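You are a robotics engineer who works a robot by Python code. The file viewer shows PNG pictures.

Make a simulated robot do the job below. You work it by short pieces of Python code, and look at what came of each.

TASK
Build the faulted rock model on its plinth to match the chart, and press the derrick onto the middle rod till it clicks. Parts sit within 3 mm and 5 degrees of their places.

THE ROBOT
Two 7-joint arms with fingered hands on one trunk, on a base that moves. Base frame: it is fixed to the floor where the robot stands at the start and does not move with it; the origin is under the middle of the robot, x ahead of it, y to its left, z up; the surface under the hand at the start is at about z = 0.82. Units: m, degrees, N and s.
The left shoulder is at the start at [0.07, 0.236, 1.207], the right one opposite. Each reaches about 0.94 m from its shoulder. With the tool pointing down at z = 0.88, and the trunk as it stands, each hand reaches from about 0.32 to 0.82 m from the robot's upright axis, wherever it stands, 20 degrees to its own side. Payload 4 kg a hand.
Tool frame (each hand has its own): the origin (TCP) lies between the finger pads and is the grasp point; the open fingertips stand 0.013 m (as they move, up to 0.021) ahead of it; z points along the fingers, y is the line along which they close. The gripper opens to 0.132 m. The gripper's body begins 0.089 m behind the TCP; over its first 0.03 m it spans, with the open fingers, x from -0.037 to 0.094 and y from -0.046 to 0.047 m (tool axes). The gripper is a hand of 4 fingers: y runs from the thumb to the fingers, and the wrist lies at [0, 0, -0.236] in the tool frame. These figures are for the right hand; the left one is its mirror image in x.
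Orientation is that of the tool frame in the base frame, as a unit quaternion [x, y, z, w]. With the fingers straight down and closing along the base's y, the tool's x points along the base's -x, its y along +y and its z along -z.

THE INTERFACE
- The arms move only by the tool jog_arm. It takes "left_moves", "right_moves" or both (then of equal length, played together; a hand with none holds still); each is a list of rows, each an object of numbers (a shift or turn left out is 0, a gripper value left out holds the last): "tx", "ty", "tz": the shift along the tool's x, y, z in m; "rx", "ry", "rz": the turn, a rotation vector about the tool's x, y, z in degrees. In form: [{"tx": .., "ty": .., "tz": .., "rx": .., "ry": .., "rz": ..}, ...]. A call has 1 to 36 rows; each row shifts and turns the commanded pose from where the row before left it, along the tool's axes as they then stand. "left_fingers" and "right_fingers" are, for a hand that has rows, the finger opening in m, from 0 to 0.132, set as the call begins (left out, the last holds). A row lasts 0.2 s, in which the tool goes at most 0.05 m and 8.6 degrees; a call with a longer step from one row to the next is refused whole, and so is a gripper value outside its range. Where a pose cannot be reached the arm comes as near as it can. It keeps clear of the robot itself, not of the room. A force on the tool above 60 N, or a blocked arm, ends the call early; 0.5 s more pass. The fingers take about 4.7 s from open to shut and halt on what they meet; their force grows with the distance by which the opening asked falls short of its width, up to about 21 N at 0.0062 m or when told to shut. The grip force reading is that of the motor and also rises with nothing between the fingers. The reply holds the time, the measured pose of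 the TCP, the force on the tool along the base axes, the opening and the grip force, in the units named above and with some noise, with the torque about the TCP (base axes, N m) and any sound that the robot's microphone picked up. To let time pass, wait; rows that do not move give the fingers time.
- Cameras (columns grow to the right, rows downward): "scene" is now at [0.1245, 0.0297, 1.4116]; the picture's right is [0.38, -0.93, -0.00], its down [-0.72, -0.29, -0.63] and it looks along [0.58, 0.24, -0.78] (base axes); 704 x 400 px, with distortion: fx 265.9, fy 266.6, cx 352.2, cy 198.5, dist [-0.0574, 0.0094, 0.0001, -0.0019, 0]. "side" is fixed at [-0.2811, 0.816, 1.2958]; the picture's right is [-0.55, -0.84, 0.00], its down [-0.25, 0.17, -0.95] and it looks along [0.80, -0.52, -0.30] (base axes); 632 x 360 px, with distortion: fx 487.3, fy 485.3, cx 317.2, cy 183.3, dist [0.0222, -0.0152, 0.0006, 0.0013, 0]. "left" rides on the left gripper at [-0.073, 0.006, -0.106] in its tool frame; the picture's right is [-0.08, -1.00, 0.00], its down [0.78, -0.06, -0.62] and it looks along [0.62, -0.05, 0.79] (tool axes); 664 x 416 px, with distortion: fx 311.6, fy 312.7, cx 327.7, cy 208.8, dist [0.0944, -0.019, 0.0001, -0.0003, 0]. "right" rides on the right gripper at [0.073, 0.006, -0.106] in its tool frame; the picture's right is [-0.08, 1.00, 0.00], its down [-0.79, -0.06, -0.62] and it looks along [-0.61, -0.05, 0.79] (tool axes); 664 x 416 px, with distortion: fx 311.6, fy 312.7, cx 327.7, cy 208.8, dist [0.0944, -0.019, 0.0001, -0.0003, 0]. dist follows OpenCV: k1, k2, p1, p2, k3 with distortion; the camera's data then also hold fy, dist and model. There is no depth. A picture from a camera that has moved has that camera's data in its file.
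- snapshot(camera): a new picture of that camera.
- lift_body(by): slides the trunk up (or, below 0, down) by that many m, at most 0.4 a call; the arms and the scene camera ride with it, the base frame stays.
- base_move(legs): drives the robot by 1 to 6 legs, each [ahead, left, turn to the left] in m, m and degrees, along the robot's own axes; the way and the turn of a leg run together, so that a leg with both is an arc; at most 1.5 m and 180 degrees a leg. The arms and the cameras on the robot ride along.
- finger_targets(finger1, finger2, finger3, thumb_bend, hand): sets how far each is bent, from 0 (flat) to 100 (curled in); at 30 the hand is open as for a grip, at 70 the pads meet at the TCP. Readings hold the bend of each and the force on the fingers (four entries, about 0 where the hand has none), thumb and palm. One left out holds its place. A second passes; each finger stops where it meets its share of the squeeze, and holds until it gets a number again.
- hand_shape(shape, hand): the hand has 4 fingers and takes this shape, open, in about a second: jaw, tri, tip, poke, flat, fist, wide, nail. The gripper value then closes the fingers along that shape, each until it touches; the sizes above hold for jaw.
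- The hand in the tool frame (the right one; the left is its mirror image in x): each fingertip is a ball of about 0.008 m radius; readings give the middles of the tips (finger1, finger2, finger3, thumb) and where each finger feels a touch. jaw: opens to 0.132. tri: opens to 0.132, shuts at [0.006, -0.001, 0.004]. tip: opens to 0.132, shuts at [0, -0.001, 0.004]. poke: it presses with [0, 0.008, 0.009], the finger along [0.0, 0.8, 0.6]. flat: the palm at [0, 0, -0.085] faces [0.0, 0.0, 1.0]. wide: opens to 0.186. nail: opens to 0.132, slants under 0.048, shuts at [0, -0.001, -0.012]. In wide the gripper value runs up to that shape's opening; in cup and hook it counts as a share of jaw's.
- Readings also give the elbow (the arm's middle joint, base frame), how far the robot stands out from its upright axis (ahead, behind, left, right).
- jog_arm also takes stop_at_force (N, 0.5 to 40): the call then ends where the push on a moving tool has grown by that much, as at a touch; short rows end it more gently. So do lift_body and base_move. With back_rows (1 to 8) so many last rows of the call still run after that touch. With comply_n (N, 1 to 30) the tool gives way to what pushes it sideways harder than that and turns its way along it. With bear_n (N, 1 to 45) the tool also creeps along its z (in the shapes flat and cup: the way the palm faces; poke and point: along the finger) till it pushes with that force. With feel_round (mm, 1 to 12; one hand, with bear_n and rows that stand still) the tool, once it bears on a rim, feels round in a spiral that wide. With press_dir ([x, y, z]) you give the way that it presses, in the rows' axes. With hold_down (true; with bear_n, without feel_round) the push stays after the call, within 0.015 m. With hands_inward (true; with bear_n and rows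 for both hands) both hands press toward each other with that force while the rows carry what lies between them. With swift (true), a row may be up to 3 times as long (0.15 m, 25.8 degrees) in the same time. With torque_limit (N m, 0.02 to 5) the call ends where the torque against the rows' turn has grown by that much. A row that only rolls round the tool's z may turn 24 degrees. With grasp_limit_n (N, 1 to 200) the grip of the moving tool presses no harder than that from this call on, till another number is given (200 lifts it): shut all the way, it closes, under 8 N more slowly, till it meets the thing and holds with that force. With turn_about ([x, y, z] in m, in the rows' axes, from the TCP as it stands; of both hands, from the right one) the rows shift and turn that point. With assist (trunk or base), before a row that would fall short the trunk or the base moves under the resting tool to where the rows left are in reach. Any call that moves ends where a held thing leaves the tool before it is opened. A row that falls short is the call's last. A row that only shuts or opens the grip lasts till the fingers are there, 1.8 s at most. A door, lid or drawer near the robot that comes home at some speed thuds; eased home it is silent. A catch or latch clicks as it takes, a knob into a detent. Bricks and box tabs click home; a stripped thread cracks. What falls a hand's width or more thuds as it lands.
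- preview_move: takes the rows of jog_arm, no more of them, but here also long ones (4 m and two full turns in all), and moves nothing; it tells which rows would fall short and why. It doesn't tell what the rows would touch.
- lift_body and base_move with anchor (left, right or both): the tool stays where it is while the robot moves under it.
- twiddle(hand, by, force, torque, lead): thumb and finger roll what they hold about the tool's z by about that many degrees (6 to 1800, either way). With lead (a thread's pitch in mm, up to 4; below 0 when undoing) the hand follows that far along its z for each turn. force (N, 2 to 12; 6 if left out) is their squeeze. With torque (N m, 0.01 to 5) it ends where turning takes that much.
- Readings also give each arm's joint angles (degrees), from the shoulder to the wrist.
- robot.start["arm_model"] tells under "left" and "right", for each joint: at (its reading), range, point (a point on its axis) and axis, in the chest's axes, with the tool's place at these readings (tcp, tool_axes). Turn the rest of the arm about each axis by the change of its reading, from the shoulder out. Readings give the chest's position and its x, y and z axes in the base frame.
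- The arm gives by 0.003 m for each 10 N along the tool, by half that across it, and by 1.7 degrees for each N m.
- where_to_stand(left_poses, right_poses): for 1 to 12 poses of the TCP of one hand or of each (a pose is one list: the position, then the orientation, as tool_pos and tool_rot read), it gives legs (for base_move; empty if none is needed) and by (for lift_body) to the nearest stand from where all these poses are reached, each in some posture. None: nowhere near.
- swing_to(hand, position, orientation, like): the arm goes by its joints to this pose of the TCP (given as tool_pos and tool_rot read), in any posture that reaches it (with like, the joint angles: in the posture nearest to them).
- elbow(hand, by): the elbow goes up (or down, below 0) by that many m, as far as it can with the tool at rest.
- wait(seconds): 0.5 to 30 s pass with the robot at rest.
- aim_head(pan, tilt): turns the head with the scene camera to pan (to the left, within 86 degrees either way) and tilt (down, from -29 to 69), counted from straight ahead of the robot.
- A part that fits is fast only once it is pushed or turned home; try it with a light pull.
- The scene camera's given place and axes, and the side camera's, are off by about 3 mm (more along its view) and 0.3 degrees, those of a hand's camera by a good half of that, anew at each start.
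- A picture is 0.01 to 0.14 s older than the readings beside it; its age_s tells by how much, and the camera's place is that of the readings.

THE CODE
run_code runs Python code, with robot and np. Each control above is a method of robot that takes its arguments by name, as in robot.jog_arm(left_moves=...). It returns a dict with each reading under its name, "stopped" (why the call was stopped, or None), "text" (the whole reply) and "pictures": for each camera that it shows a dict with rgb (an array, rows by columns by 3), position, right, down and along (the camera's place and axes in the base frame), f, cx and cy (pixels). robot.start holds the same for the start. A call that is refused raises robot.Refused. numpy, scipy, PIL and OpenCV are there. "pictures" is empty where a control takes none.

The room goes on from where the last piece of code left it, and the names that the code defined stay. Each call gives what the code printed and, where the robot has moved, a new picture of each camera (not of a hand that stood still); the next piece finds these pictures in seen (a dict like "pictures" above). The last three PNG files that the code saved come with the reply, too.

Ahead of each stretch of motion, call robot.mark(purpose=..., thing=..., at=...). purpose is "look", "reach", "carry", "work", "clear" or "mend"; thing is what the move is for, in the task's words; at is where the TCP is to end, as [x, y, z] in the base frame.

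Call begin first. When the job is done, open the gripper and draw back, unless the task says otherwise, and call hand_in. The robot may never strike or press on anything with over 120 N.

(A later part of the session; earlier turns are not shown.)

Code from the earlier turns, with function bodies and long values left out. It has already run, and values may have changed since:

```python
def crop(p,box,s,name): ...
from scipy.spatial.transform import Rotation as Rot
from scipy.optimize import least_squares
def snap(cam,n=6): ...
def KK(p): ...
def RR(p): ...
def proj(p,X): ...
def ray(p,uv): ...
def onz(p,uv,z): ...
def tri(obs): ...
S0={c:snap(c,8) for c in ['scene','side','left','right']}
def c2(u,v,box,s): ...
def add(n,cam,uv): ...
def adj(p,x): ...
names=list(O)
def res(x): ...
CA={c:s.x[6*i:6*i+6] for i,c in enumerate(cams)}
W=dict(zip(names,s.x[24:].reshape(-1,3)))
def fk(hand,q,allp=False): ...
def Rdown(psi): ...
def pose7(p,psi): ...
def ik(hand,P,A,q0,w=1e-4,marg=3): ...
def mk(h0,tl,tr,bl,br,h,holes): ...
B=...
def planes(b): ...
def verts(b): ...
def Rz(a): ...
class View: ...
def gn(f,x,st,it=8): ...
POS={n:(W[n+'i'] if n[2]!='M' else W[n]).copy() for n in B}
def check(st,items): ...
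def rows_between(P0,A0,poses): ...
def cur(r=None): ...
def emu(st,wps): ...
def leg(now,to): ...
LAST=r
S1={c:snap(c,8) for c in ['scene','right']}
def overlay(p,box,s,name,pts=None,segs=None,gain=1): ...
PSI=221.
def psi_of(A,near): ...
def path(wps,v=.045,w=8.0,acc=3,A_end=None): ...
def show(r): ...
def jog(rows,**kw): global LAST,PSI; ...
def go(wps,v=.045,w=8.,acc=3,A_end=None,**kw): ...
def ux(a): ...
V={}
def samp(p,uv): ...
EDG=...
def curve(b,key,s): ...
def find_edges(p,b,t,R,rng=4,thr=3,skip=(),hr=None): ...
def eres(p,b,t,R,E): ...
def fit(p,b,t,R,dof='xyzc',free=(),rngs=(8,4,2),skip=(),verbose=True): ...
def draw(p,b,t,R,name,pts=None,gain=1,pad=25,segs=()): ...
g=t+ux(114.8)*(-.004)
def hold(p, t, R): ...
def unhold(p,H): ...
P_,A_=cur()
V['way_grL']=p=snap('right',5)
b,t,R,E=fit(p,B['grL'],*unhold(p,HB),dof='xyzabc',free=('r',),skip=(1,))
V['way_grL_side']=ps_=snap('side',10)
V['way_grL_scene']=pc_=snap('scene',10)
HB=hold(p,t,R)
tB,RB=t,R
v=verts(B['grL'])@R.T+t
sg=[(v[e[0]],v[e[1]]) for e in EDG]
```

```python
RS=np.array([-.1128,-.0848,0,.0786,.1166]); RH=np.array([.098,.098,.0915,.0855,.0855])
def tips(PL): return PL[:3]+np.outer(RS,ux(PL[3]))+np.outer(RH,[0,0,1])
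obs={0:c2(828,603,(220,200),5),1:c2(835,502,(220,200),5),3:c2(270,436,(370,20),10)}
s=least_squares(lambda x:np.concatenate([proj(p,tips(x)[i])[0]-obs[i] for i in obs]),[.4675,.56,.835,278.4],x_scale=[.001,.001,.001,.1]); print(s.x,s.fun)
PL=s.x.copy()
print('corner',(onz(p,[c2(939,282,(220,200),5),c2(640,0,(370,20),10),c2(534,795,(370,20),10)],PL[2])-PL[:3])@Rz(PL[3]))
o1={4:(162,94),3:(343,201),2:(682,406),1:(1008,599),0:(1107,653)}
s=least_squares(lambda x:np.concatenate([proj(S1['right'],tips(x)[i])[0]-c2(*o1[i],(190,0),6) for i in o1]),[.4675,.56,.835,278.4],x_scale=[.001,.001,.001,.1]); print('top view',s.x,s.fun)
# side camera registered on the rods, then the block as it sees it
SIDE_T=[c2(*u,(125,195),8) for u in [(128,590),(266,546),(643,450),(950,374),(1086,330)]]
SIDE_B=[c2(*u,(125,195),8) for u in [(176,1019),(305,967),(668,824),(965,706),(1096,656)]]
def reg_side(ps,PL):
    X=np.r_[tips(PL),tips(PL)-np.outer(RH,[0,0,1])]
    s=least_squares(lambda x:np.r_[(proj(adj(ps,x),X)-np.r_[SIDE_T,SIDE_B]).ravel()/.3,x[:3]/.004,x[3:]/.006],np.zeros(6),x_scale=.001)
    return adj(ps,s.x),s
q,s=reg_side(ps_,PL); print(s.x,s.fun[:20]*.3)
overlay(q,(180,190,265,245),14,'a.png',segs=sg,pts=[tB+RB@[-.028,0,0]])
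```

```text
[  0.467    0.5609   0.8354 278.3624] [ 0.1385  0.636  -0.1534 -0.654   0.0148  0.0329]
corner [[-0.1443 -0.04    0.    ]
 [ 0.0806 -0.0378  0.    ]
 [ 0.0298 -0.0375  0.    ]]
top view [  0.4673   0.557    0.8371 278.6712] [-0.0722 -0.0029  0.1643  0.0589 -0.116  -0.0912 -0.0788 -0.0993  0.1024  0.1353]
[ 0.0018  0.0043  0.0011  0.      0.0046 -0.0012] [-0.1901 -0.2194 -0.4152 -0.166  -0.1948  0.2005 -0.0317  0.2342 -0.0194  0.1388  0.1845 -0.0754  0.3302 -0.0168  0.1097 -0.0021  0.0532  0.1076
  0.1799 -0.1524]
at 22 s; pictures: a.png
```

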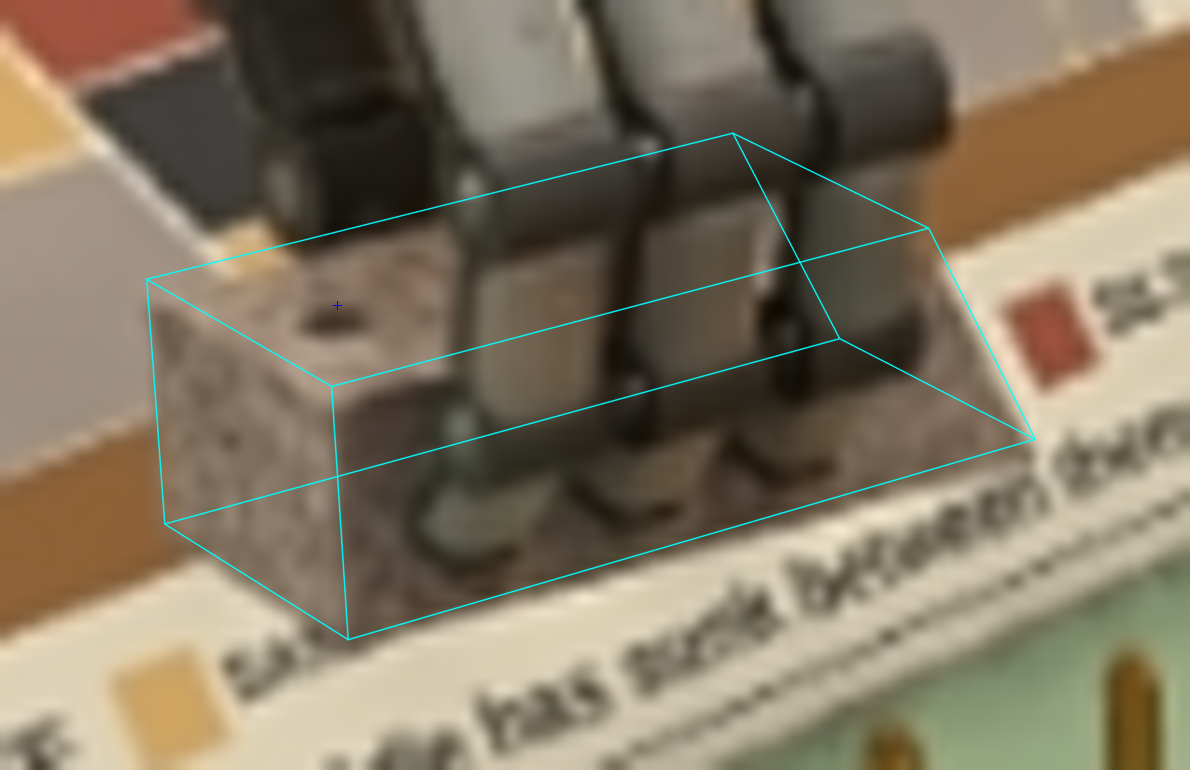

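```python
def tool_for(t,R,td,Rd):
    P_,A_=cur(); D=Rd@R.T; return td+D@(P_-t),D@A_
def side_check(n,t,R,name='a.png',pts=None):
    ps=snap('side',8); q,_=reg_side(ps,PL); draw(q,B[n],t,R,name,pts=pts,pad=14); return q
td=tips(PL)[1]+[0,0,B['grL']['h']+.009]
Pd,Ad=tool_for(tB,RB,td,Rz(PL[3]))
go([(Pd+[.004,-.02,.003],278.4),(Pd,psi_of(Ad,278))],v=.03,acc=3,A_end=Ad)
p=V['over_grL']=snap('right',3)
b,t,R,E=fit(p,B['grL'],*unhold(p,HB),dof='xyzabc',skip=(1,)); print('err',(t-td)@Rz(PL[3]))
q=side_check('grL',t,R,pts=tips(PL)[:2])
pc_=snap('scene',8); draw(pc_,B['grL'],t,R,'b.png',pts=np.r_[tips(PL),tips(PL)-np.outer(RH,[0,0,1])],pad=10)
```

```text
7 rows; aim [0.4533 0.6478 0.965 ] 278.71
t 23.9 stop None pos [0.4497 0.6495 0.9651] psi 278.92 z [-0.0011 -0.0043 -1.    ] F [-0.2, -0.7, -4.4] T [0.0, 0.03, 0.0] gap 0.0442 20.9 [6.3, 6.2, 6.0, 0.1, 18.6, 0.1] q [100.6, 6.5, -114.5, 72.4, -70.8, 16.9, 8.8]
    ["right joints allow a turn about the tool's z of: [170.0, -200.0]"]
 fit [0.4529 0.6456 0.9764] ypr [-81.7   0.3   0.4] {} med 0.16 n 170 in 0.94
err [-0.001  -0.0016 -0.0001]
at 24 s; pictures: scene, right, side, a.png, b.png
```

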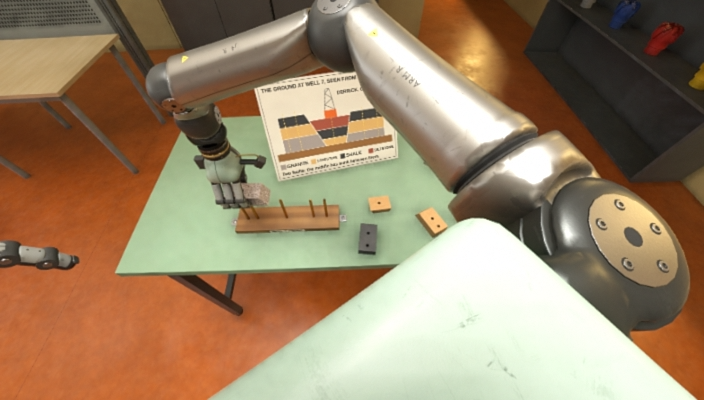

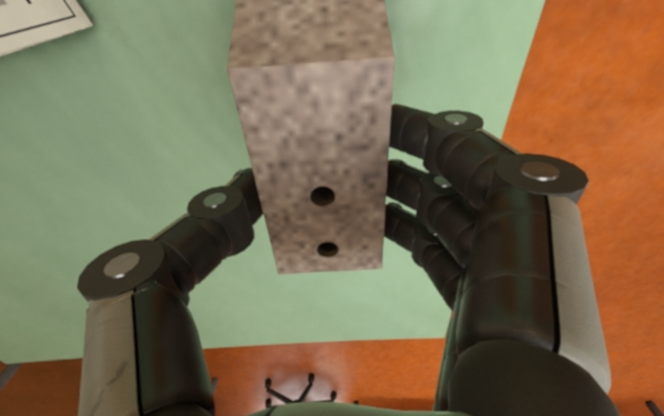

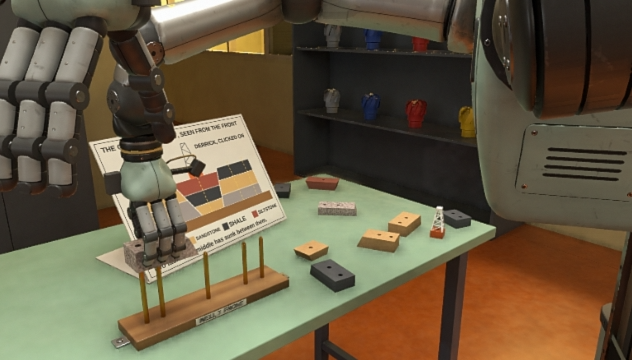

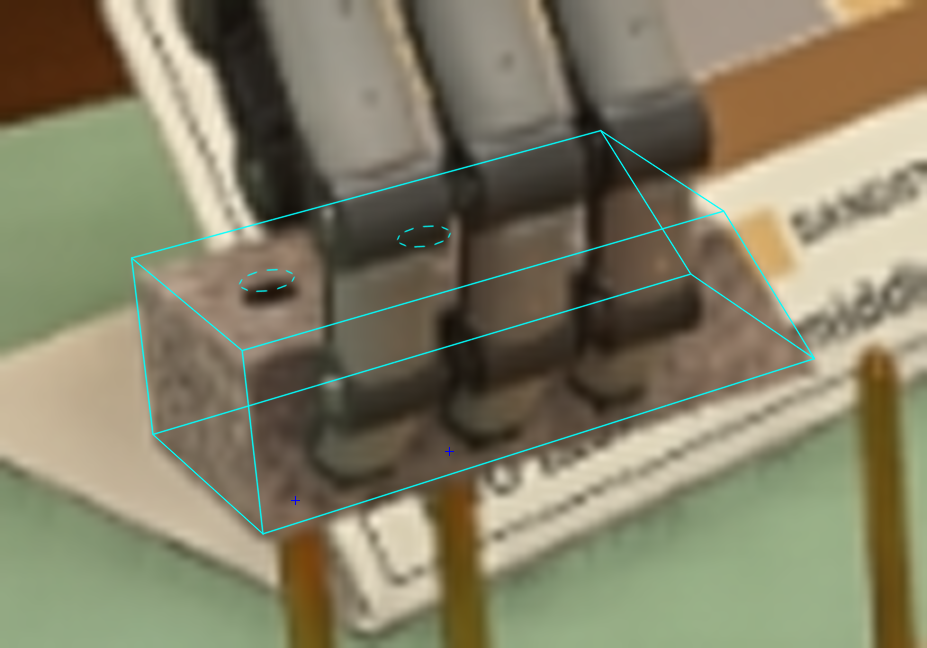

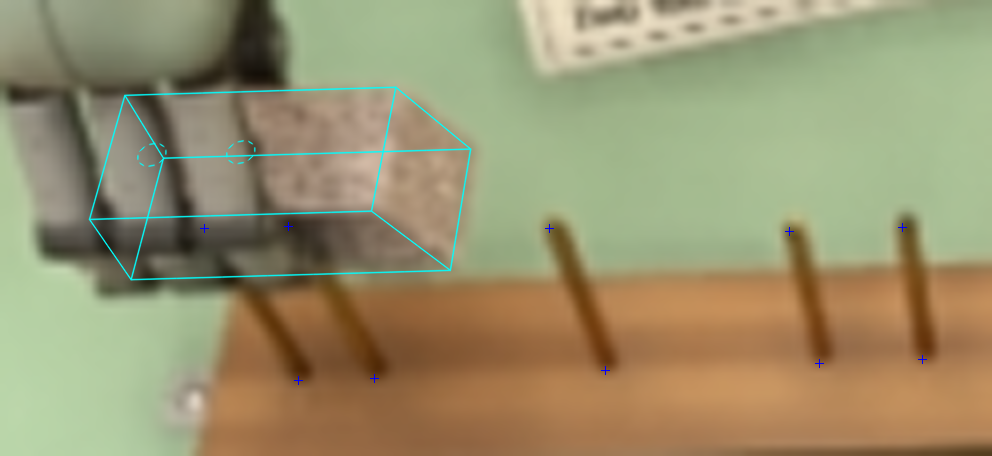

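```python
# tool pose from the hand camera's (settled, finer) pose
def _ct(pc,pos,quat):
    A=Rot.from_quat(quat).as_matrix(); return A.T@(pc['position']-pos),Rot.from_matrix(A.T@RR(pc).T)
cts=[_ct(S0['right'],np.array(robot.start['right_tool_pos']),robot.start['right_tool_rot']),_ct(S1['right'],np.array([0.4158,0.5592,1.2734]),[-0.35,0.937,0.0,-0.001]),_ct(V['held_grL'],np.array([0.7571,-0.0733,0.8428]),[0.54,0.842,-0.001,0.002])]
for a,b_ in cts: print(a,b_.as_rotvec(degrees=True))
CT_t=np.mean([a for a,_ in cts],0); CT_R=Rot.concatenate([b_ for _,b_ in cts]).mean().as_matrix()
def toolof(pc):
    A=RR(pc).T@CT_R.T; return pc['position']-A@CT_t,A
def cur(r=None):
    if r is not None: return np.array(r['right_tool_pos']),Rot.from_quat(r['right_tool_rot']).as_matrix()
    return toolof(robot.snapshot(camera='right')['pictures']['right'])
print(cur())
def descend(t,R,td,Rd,first=.003,step=.005,F=6,**kw):
    P0,A0=cur(); P1,A1=tool_for(t,R,td,Rd)
    Pa=np.r_[P1[:2],P0[2]-first]; n=int(np.ceil((Pa[2]-P1[2])/step))
    poses=[((P0+Pa)/2*[0,0,1]+Pa*[1,1,0],A1),(Pa,A1)]+[(Pa+(P1-Pa)*i/n,A1) for i in range(1,n+1)]
    print('aim',P1); return jog(rows_between(P0,A0,poses),stop_at_force=F,**kw)
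p=snap('right',1); t,R=unhold(p,HB); print('err',(t-td)@Rz(PL[3]))
td2=np.r_[tips(PL)[1][:2],PL[2]+B['grL']['h']+.001]
descend(t,R,td2,Rz(PL[3]))
p=V['down_grL']=snap('right',4)
b,t,R,E=fit(p,B['grL'],*unhold(p,HB),dof='xyzabc',skip=(1,('h',0),('h',1))); print('err',(t-td2)@Rz(PL[3]),HB[0],hold(p,t,R)[0])
draw(p,b,t,R,'a.png')
```

```text
[ 0.0731  0.006  -0.1067] [-28.8559 -31.3833  90.6652]
[ 0.0725  0.0066 -0.1066] [-28.8846 -31.3397  90.519 ]
[ 0.0722  0.0063 -0.1059] [-28.8885 -31.064   90.4788]
(array([0.4512, 0.6495, 0.9657]), array([[ 0.1525, -0.9883, -0.0011],
       [-0.9883, -0.1525, -0.0032],
       [ 0.0029,  0.0016, -1.    ]]))
err [-0.0011 -0.0016 -0.    ]
aim [0.4528 0.6486 0.8597]
t 28.6 stop stopped in row 21 (right hand): the force on the tool changed by as much as was asked; the commanded pose now lies on the row's line, as far along as the tool got pos [0.451  0.6472 0.8797] psi 278.76 z [-0.0093 -0.0078 -0.9999] F [0.5, 5.0, -5.6] T [0.02, -0.01, -0.01] gap 0.0433 19.3 [5.7, 5.5, 4.7, 0.1, 17.1, 0.1] q [91.9, 4.6, -117.7, 66.6, -65.2, 12.6, 6.3]
    ["right joints allow a turn about the tool's z of: [180.0, -200.0]", "stopped in row 21 (right hand): the force on the tool changed by as much as was asked; the commanded pose now lies on the row's line, as far along as the tool got"]
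 fit [0.4544 0.6433 0.8901] ypr [-81.4    0.28  -0.15] {} med 0.22 n 112 in 0.93
err [ 0.0015 -0.0004  0.0197] [-0.0021 -0.0047  0.1178] [-0.0031 -0.0053  0.1185]
at 29 s; pictures: scene, right, side, a.png
```

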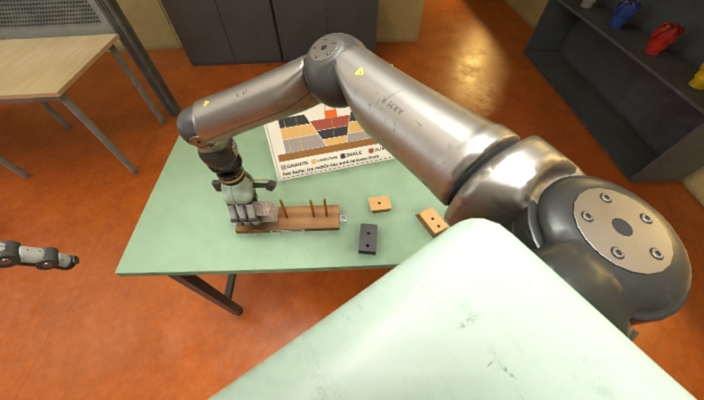

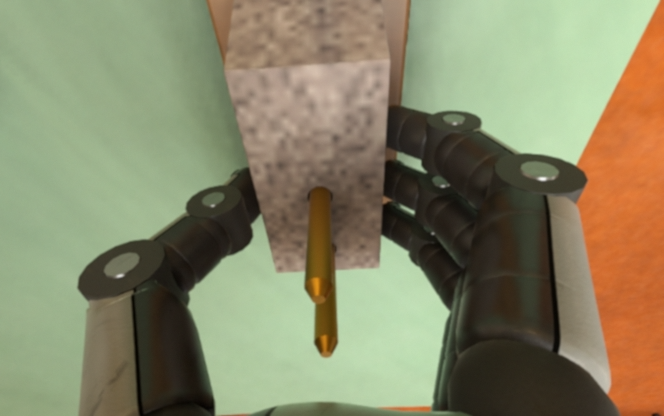

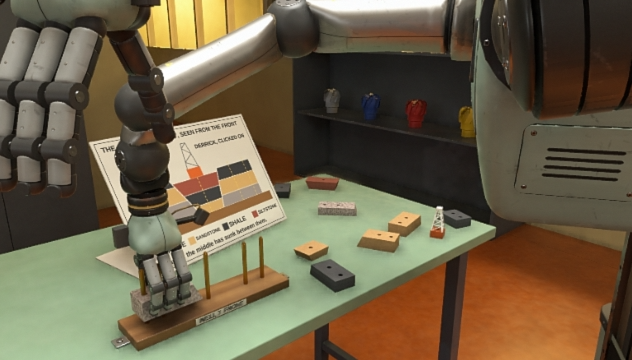

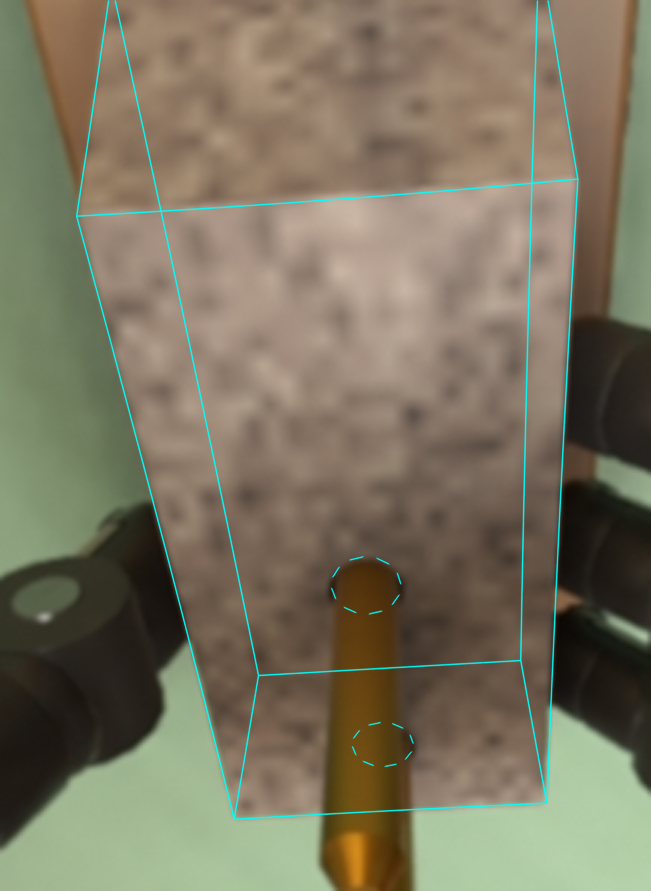

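```python
descend(t,R,td2+[.0005,0,-.005],R,first=.006,step=.004,F=8)
p=V['down_grL2']=snap('right',4)
b,t,R,E=fit(p,B['grL'],*unhold(p,HB),dof='xyzabc',skip=(1,('h',0),('h',1))); print('err',(t-td2)@Rz(PL[3]),HB[0],hold(p,t,R)[0])
q=side_check('grL',t,R)
overlay(p,(270,170,380,370),5,'b.png',pts=tips(PL))
```

```text
aim [0.4523 0.6486 0.8557]
t 30.8 stop stopped in row 7 (right hand): the force on the tool changed by as much as was asked; the commanded pose now lies on the row's line, as far along as the tool got pos [0.4505 0.6477 0.861 ] psi 278.92 z [-0.0063 -0.0104 -0.9999] F [0.7, -0.3, -1.0] T [0.05, -0.04, -0.02] gap 0.043 17.9 [6.0, 5.2, 5.1, 0.0, 16.5, 0.1] q [89.8, 3.4, -118.5, 63.8, -64.2, 12.3, 5.3]
    ["right joints allow a turn about the tool's z of: [180.0, -190.0]", "stopped in row 7 (right hand): the force on the tool changed by as much as was asked; the commanded pose now lies on the row's line, as far along as the tool got"]
 fit [0.4545 0.6438 0.8721] ypr [-81.67   0.38   0.33] {} med 0.15 n 110 in 0.96
err [ 0.001  -0.0003  0.0016] [-0.0021 -0.0047  0.1178] [-0.0029 -0.0054  0.1183]
at 31 s; pictures: scene, right, side, a.png, b.png
```

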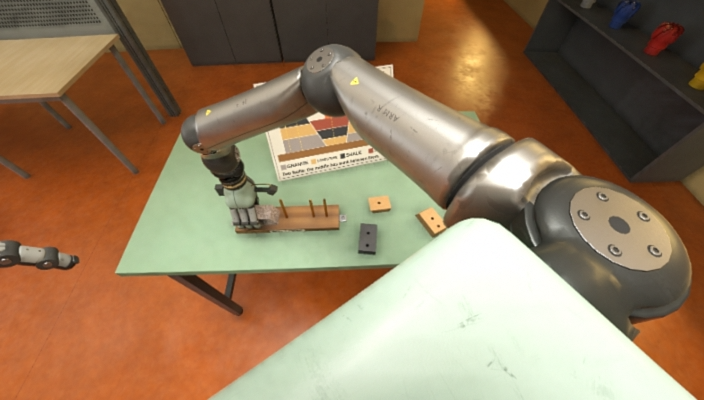

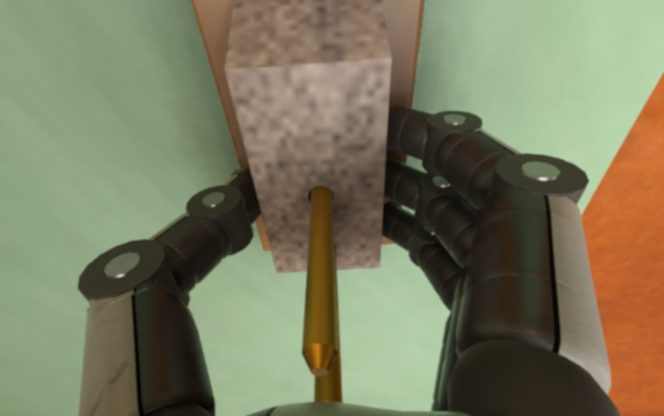

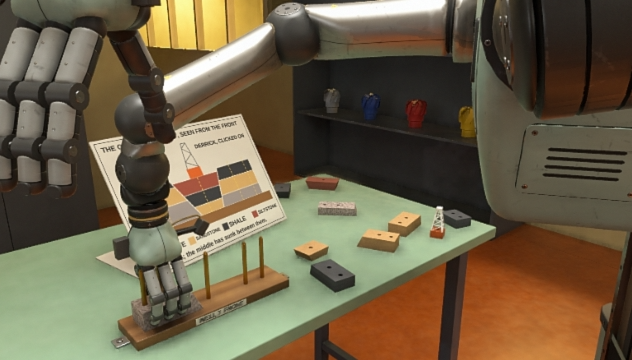

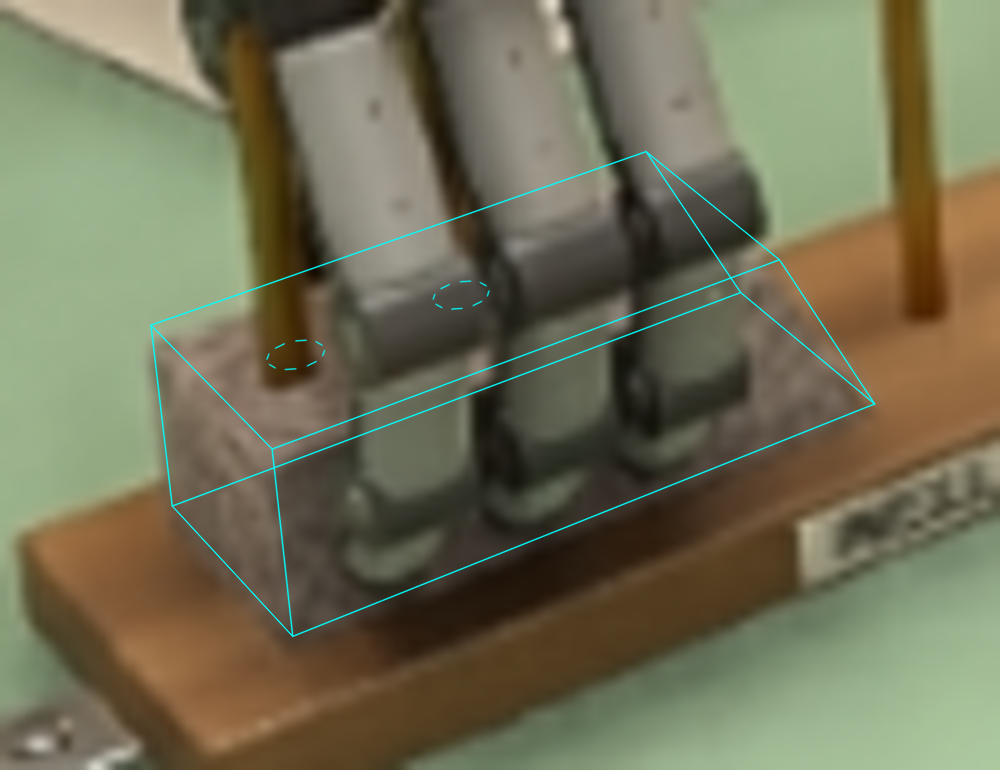

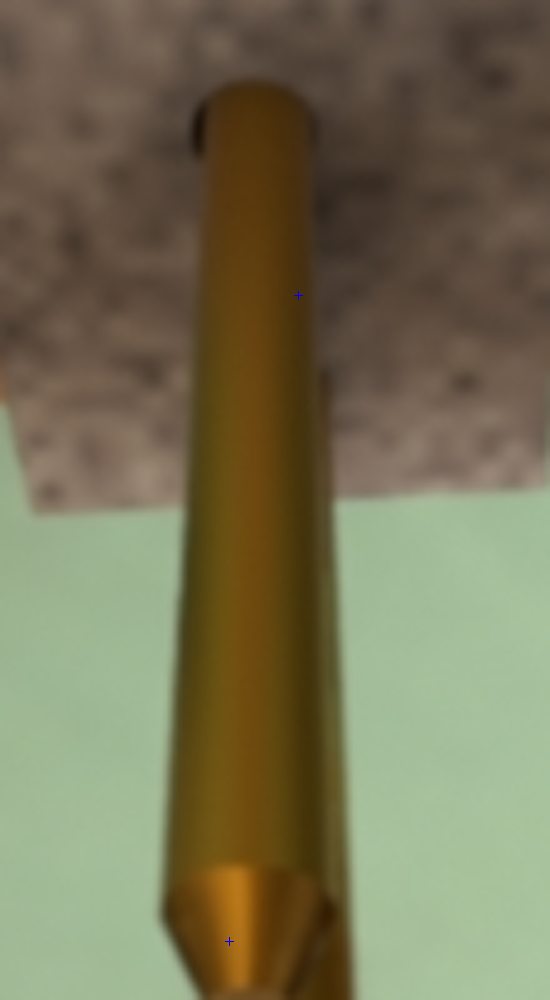

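```python
def release(thing,z=.968,gap=.078,still=3):
    P_,A_=cur(); tg=np.r_[P_[:2],z]
    robot.mark(purpose='clear',thing=thing,at=tg.tolist())
    return jog([{}]*still+path([(tg,psi_of(A_,PSI))],v=.035,acc=2),right_fingers=gap)
release('left granite block')
V['up_grL']=snap('right',4)
g=POS['grR']+ux(52.1)*.015; g[2]=.905
robot.mark(purpose='reach',thing='right granite block',at=[g[0],g[1],.837])
go([([.56,.33,.985],165),(g,52.1)])
p=V['pre_grR']=snap('right',4)
b,t,R,E=fit(p,B['grR'],POS['grR']+[0,.002,.001],Rz(52.1),free=('w','r','tl','tr'),rngs=(10,6,3,2)); draw(p,b,t,R,'a.png')
overlay(V['up_grL'],(240,0,420,230),5,'b.png',pts=tips(PL))
```

```text
t 34.2 stop None pos [0.4544 0.647  0.9666] psi 278.92 z [ 0.002  -0.0069 -1.    ] F [0.5, -0.2, -0.9] T [0.02, 0.0, 0.02] gap 0.0765 0.1 [0.0, 0.0, 0.1, 0.0, 0.0, 0.0] q [99.7, 7.0, -112.8, 71.6, -72.7, 15.7, 7.2]
    ["right joints allow a turn about the tool's z of: [170.0, -200.0]"]
31 rows; aim [0.7356 0.0966 0.905 ] 52.1
t 41.7 stop None pos [0.7358 0.0979 0.9014] psi 52.10 z [-0.0036  0.0027 -1.    ] F [-0.3, 0.3, 0.2] T [0.01, 0.0, -0.02] gap 0.0766 0.0 [0.0, 0.0, 0.0, 0.1, 0.0, 0.0] q [95.9, 75.0, -116.6, 69.9, -70.5, 8.6, 164.9]
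    ["right joints allow a turn about the tool's z of: [10.0, -340.0]"]
 fit [0.7232 0.0892 0.8403] ypr [51.48  0.    0.  ] {'w': np.float64(48.07), 'r': np.float64(4.44), 'tl': np.float64(-44.03), 'tr': np.float64(54.1)} med 0.09 n 168 in 0.97
at 42 s; pictures: scene, right, side, a.png, b.png
```

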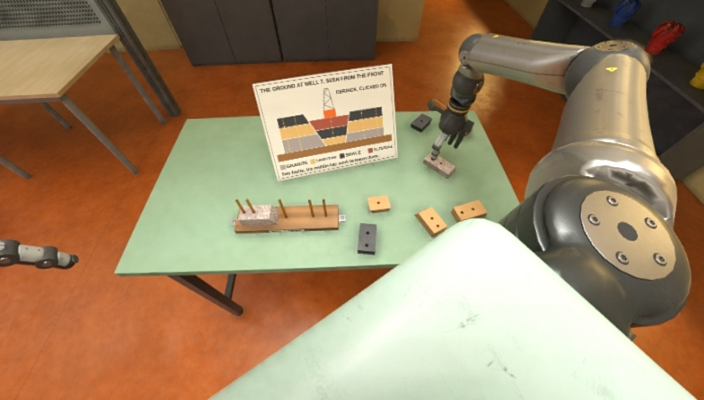

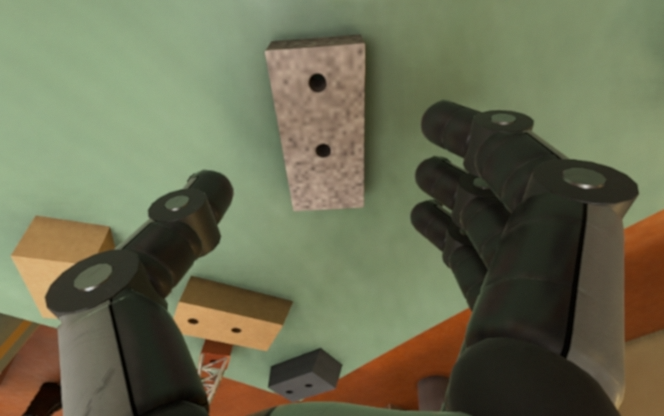

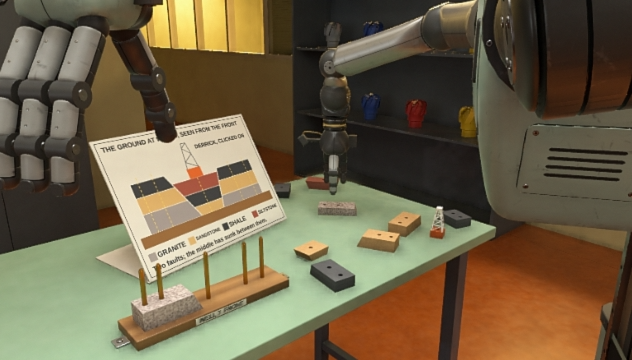

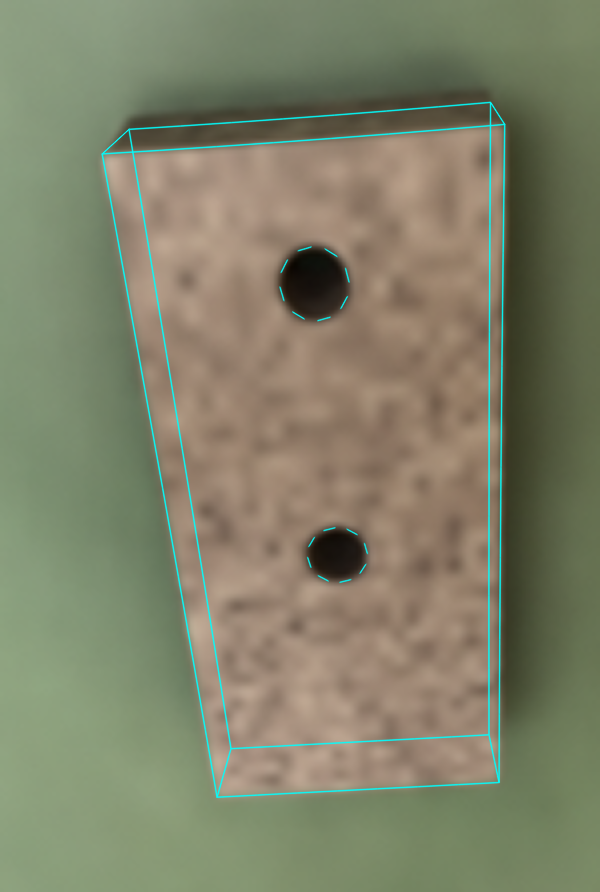

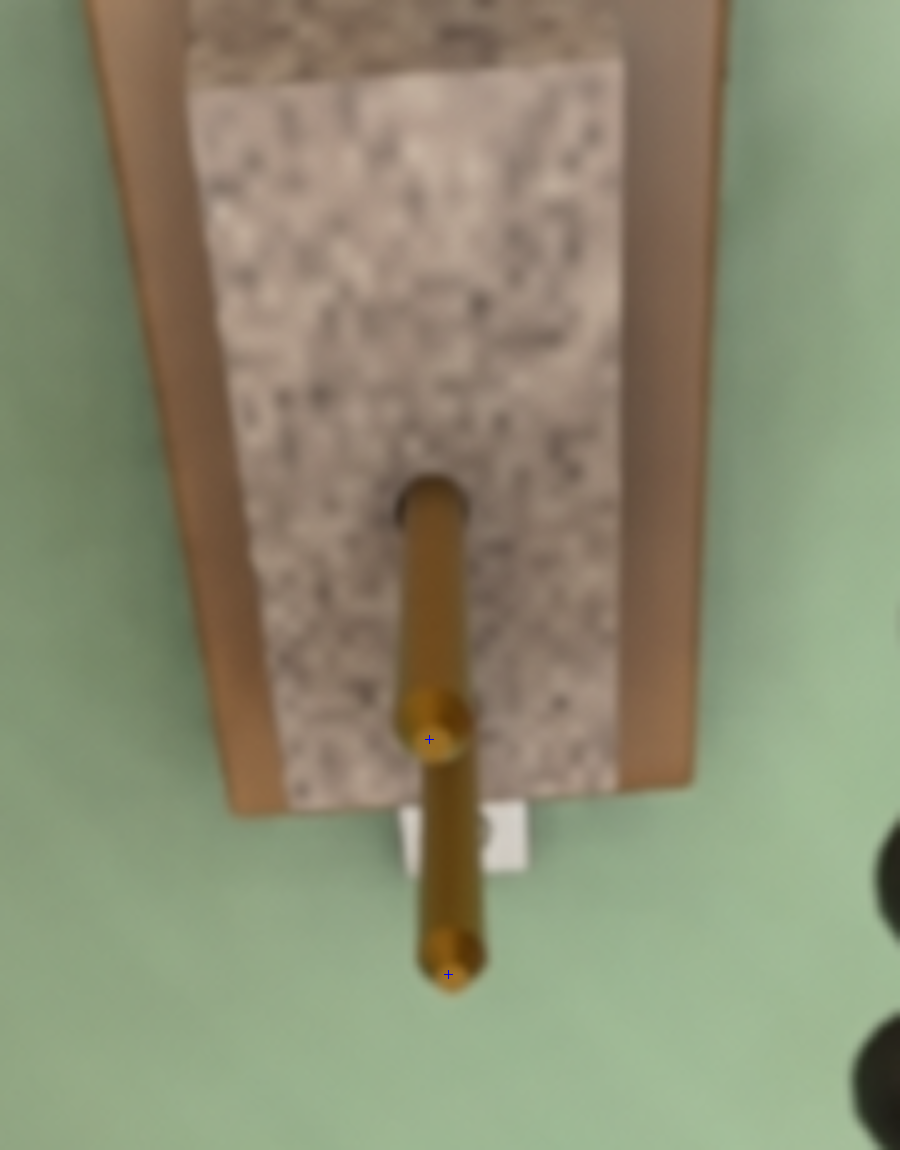

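```python
B['grR'].update(tl=-.044,tr=.054,br=.054)
def yaw(R,near): return psi_of(R,near)
def grasp(n,t,R,dx,dz,thing,skip=()):
    global HB
    y=yaw(R,PSI); g=t+ux(y)*dx+[0,0,dz]
    robot.mark(purpose='reach',thing=thing,at=g.tolist())
    go([(g+[0,0,.035],y),(g,y)],v=.025,acc=2)
    assert abs(LAST['right_contact_force'][2])<4
    jog([{}]*7,right_fingers=0.038); print(LAST.get('right_touch'))
    p=V['held_'+n]=snap('right',3)
    b,t,R,E=fit(p,B[n],t,R,dof='xyzc',rngs=(12,8,4),skip=skip,verbose=False)
    b,t,R,E=fit(p,B[n],t,R,dof='xyzabc',rngs=(3,2),skip=skip); HB=hold(p,t,R)
    assert LAST['right_finger_force']>12 and .04<LAST['right_finger_gap']<.05
    return t,R
def look_held(n,td,skip=(),tag='over_'):
    global HB
    p=V[tag+n]=snap('right',3)
    b,t,R,E=fit(p,B[n],*unhold(p,HB),dof='xyzabc',rngs=(4,2),skip=skip); H=hold(p,t,R)
    print('err',(t-td)@Rz(PL[3]),'slip',H[0]-HB[0]); HB=H; return t,R
t,R=grasp('grR',t,R,.010,-.004,'right granite block')
td=tips(PL)[3]+[0,0,B['grR']['h']+.011]
Pd,Ad=tool_for(t,R,td,Rz(PL[3])); P_,A_=cur()
robot.mark(purpose='carry',thing='right granite block',at=[Pd[0],Pd[1],.855])
go([(P_+[0,0,.07],PSI+3),([.58,.29,.975],190),(Pd+[.012,-.02,.02],270),(Pd,psi_of(Ad,278))],A_end=Ad,w=8.3)
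t,R=look_held('grR',td); draw(V['over_grR'],B['grR'],t,R,'b.png'); q=side_check('grR',t,R,pts=tips(PL)[3:])
```

```text
4 rows; aim [0.7294 0.097  0.8363] 51.48
t 42.8 stop None pos [0.7327 0.0957 0.8359] psi 51.59 z [-0.0062  0.0037 -1.    ] F [0.1, 0.5, -0.4] T [0.0, 0.05, 0.0] gap 0.0766 0.0 [0.1, 0.0, 0.0, 0.0, 0.1, 0.0] q [85.5, 71.6, -116.8, 66.1, -60.7, 11.0, 167.0]
    ["right joints allow a turn about the tool's z of: [10.0, -340.0]"]
t 45.1 stop None pos [0.7332 0.0961 0.8355] psi 51.59 z [-0.0017  0.0036 -1.    ] F [1.0, -0.9, 0.4] T [-0.01, -0.1, 0.0] gap 0.0441 20.1 [6.5, 6.3, 6.2, 0.0, 18.6, 0.0] q [85.5, 71.6, -116.8, 66.2, -60.5, 10.8, 167.2]
    ["right joints allow a turn about the tool's z of: [10.0, -340.0]"]
[[0.0225, 0.0228, 0.0055], [-0.0008, 0.0237, 0.0051], [-0.0219, 0.0236, 0.0051], [-0.0001, -0.0246, 0.0024]]
 fit [0.7241 0.0896 0.8417] ypr [52.34 -0.24  0.4 ] {} med 0.19 n 206 in 0.93
30 rows; aim [0.4787 0.4708 0.9485] 277.61
t 51.6 stop None pos [0.4749 0.4693 0.949 ] psi 277.54 z [-0.0006  0.0085 -1.    ] F [0.4, -0.3, -2.5] T [-0.02, 0.02, 0.02] gap 0.0439 20.8 [6.4, 6.3, 6.0, 0.0, 18.5, 0.1] q [104.2, 36.2, -117.9, 108.4, -67.5, 4.5, 13.8]
    ["right joints allow a turn about the tool's z of: [160.0, -190.0]"]
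 fit [0.4746 0.4825 0.9522] ypr [-81.7    0.24  -0.06] {} med 0.19 n 202 in 0.89
err [ 0.0001 -0.0039 -0.0008] slip [-0.     -0.0001  0.    ]
at 52 s; pictures: scene, right, side, b.png, a.png
```

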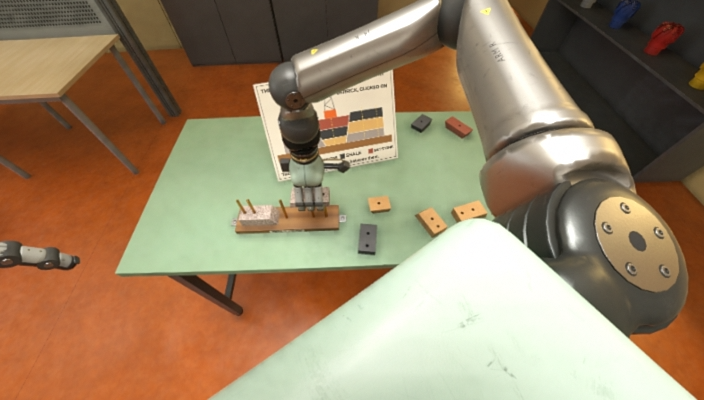

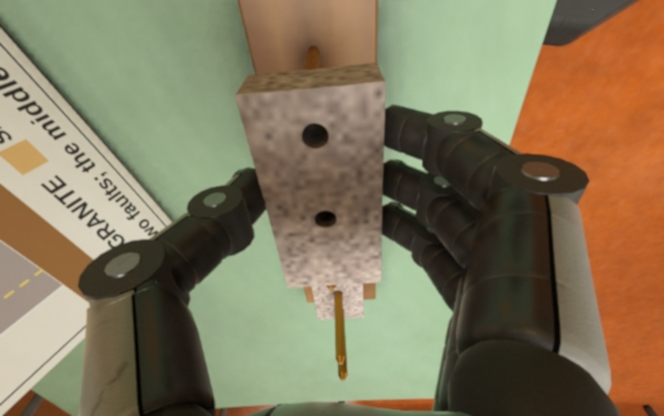

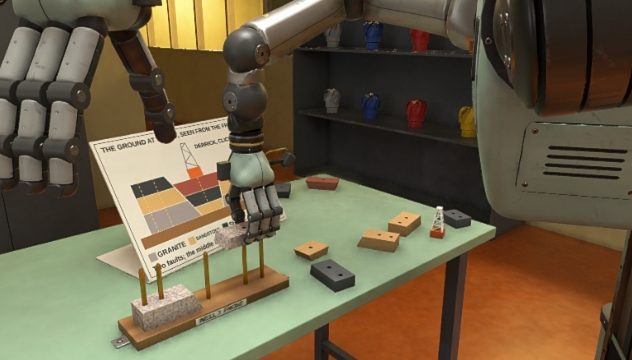

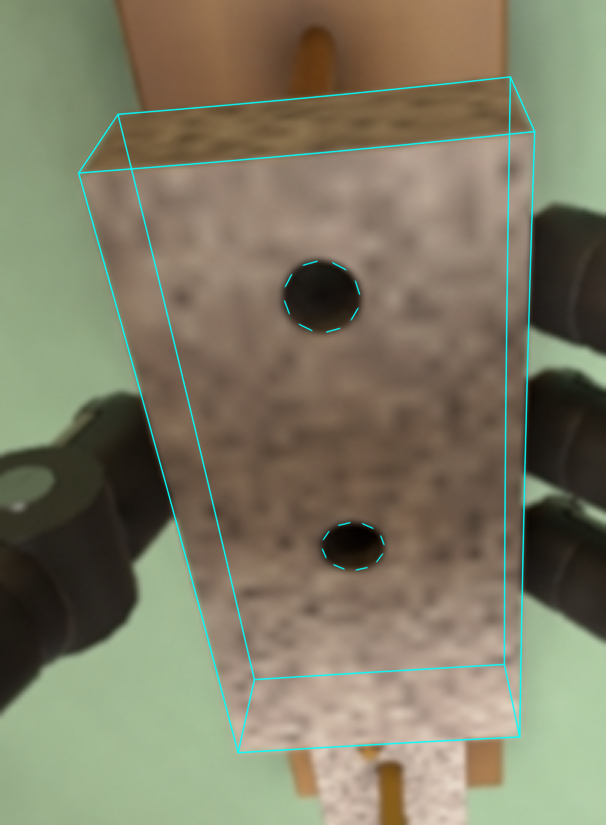

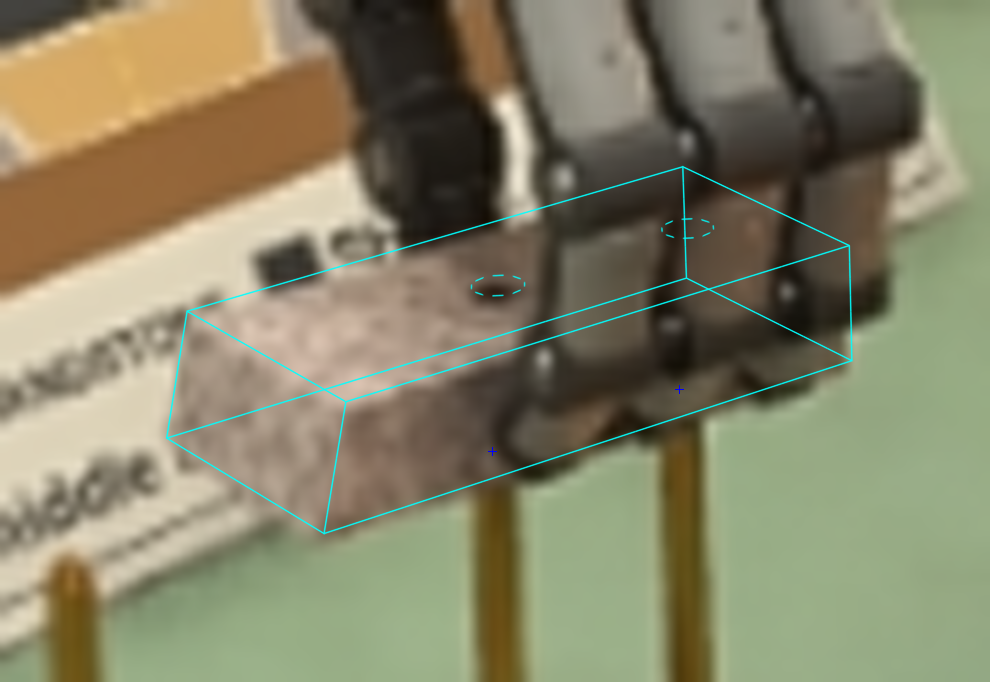

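```python
def rodsegs(PL): return [(a,np.r_[a[:2],PL[2]+.002]) for a in tips(PL)]
def nudge(t,R,td,Rd,n=2):
    P0,A0=cur(); P1,A1=tool_for(t,R,td,Rd)
    return jog(rows_between(P0,A0,[(P0+(P1-P0)*i/n,A1) for i in range(1,n+1)]))
td=tips(PL)[3]+[0,0,B['grR']['h']+.005]
nudge(t,R,td,Rz(PL[3]))
t,R=look_held('grR',td)
overlay(V['over_grR'],(220,0,420,400),3,'a.png',pts=tips(PL),segs=rodsegs(PL))
```

```text
t 53.2 stop None pos [0.4783 0.4694 0.9429] psi 277.70 z [-0.0006  0.0085 -1.    ] F [0.1, 0.7, -2.6] T [-0.03, 0.0, 0.03] gap 0.0439 19.7 [6.4, 6.4, 6.0, 0.0, 18.5, 0.0] q [103.6, 36.1, -118.2, 107.3, -67.2, 4.4, 12.8]
    ["right joints allow a turn about the tool's z of: [160.0, -190.0]"]
 fit [0.4791 0.4821 0.9487] ypr [-81.48   0.21  -0.26] {} med 0.21 n 200 in 0.92
err [0.0012 0.0006 0.0018] slip [-0. -0.  0.]
at 53 s; pictures: scene, right, side, a.png
```

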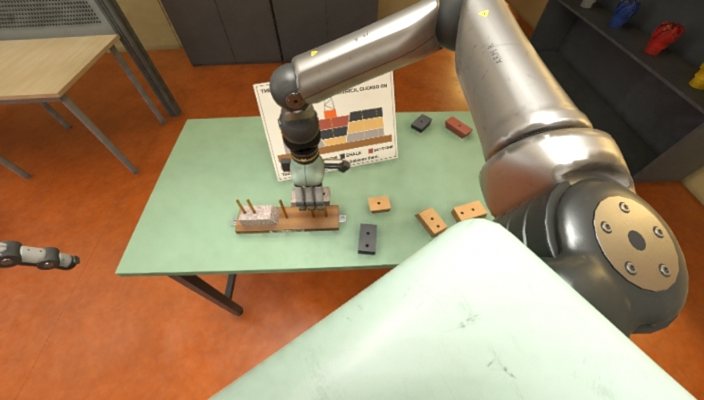

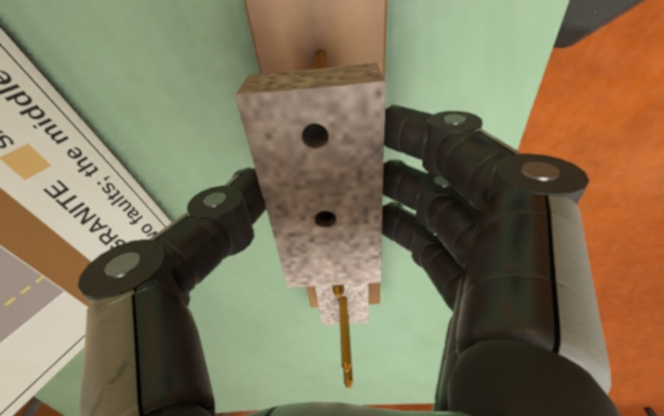

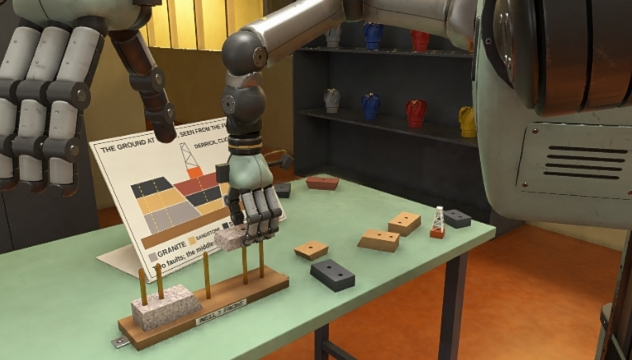

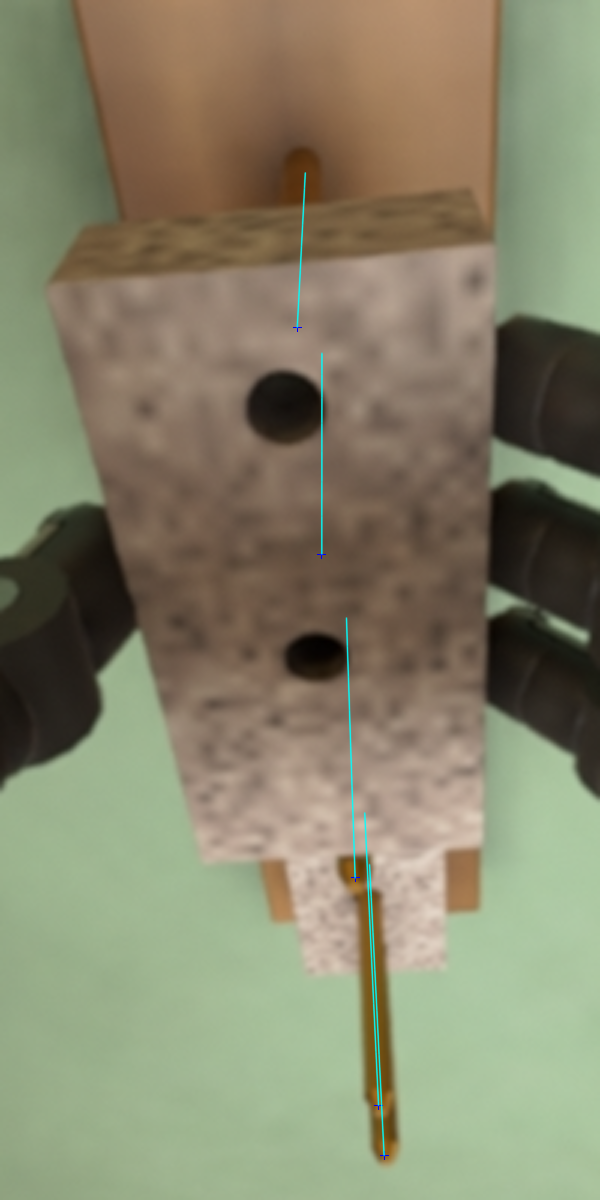

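```python
ZP=.8378
def seat(n,t,R,i,z0,F=8):
    td2=np.r_[tips(PL)[i][:2],ZP+z0+B[n]['h']]
    descend(t,R,td2-[0,0,.006],Rz(PL[3]),F=F)
    return look_held(n,td2,skip=(('h',0),('h',1)),tag='down_')
t,R=seat('grR',t,R,3,0); q=side_check('grR',t,R)
```

```text
aim [0.4787 0.4708 0.8484]
t 58.1 stop stopped in row 21 (right hand): the force on the tool changed by as much as was asked; the commanded pose now lies on the row's line, as far along as the tool got pos [0.4797 0.47   0.855 ] psi 277.70 z [ 0.0073 -0.0038 -1.    ] F [-2.2, 0.0, -2.0] T [0.01, -0.04, 0.01] gap 0.0441 20.4 [6.9, 6.8, 6.2, 0.1, 18.0, 0.0] q [94.1, 32.5, -122.1, 100.3, -60.1, -2.3, 9.7]
    ["right joints allow a turn about the tool's z of: [170.0, -190.0]", "stopped in row 21 (right hand): the force on the tool changed by as much as was asked; the commanded pose now lies on the row's line, as far along as the tool got"]
 fit [0.4799 0.482  0.8596] ypr [-81.52  -0.1   -0.03] {} med 0.12 n 145 in 0.94
err [0.0014 0.0013 0.0008] slip [-0.0003  0.     -0.0001]
at 58 s; pictures: scene, right, side, a.png
```

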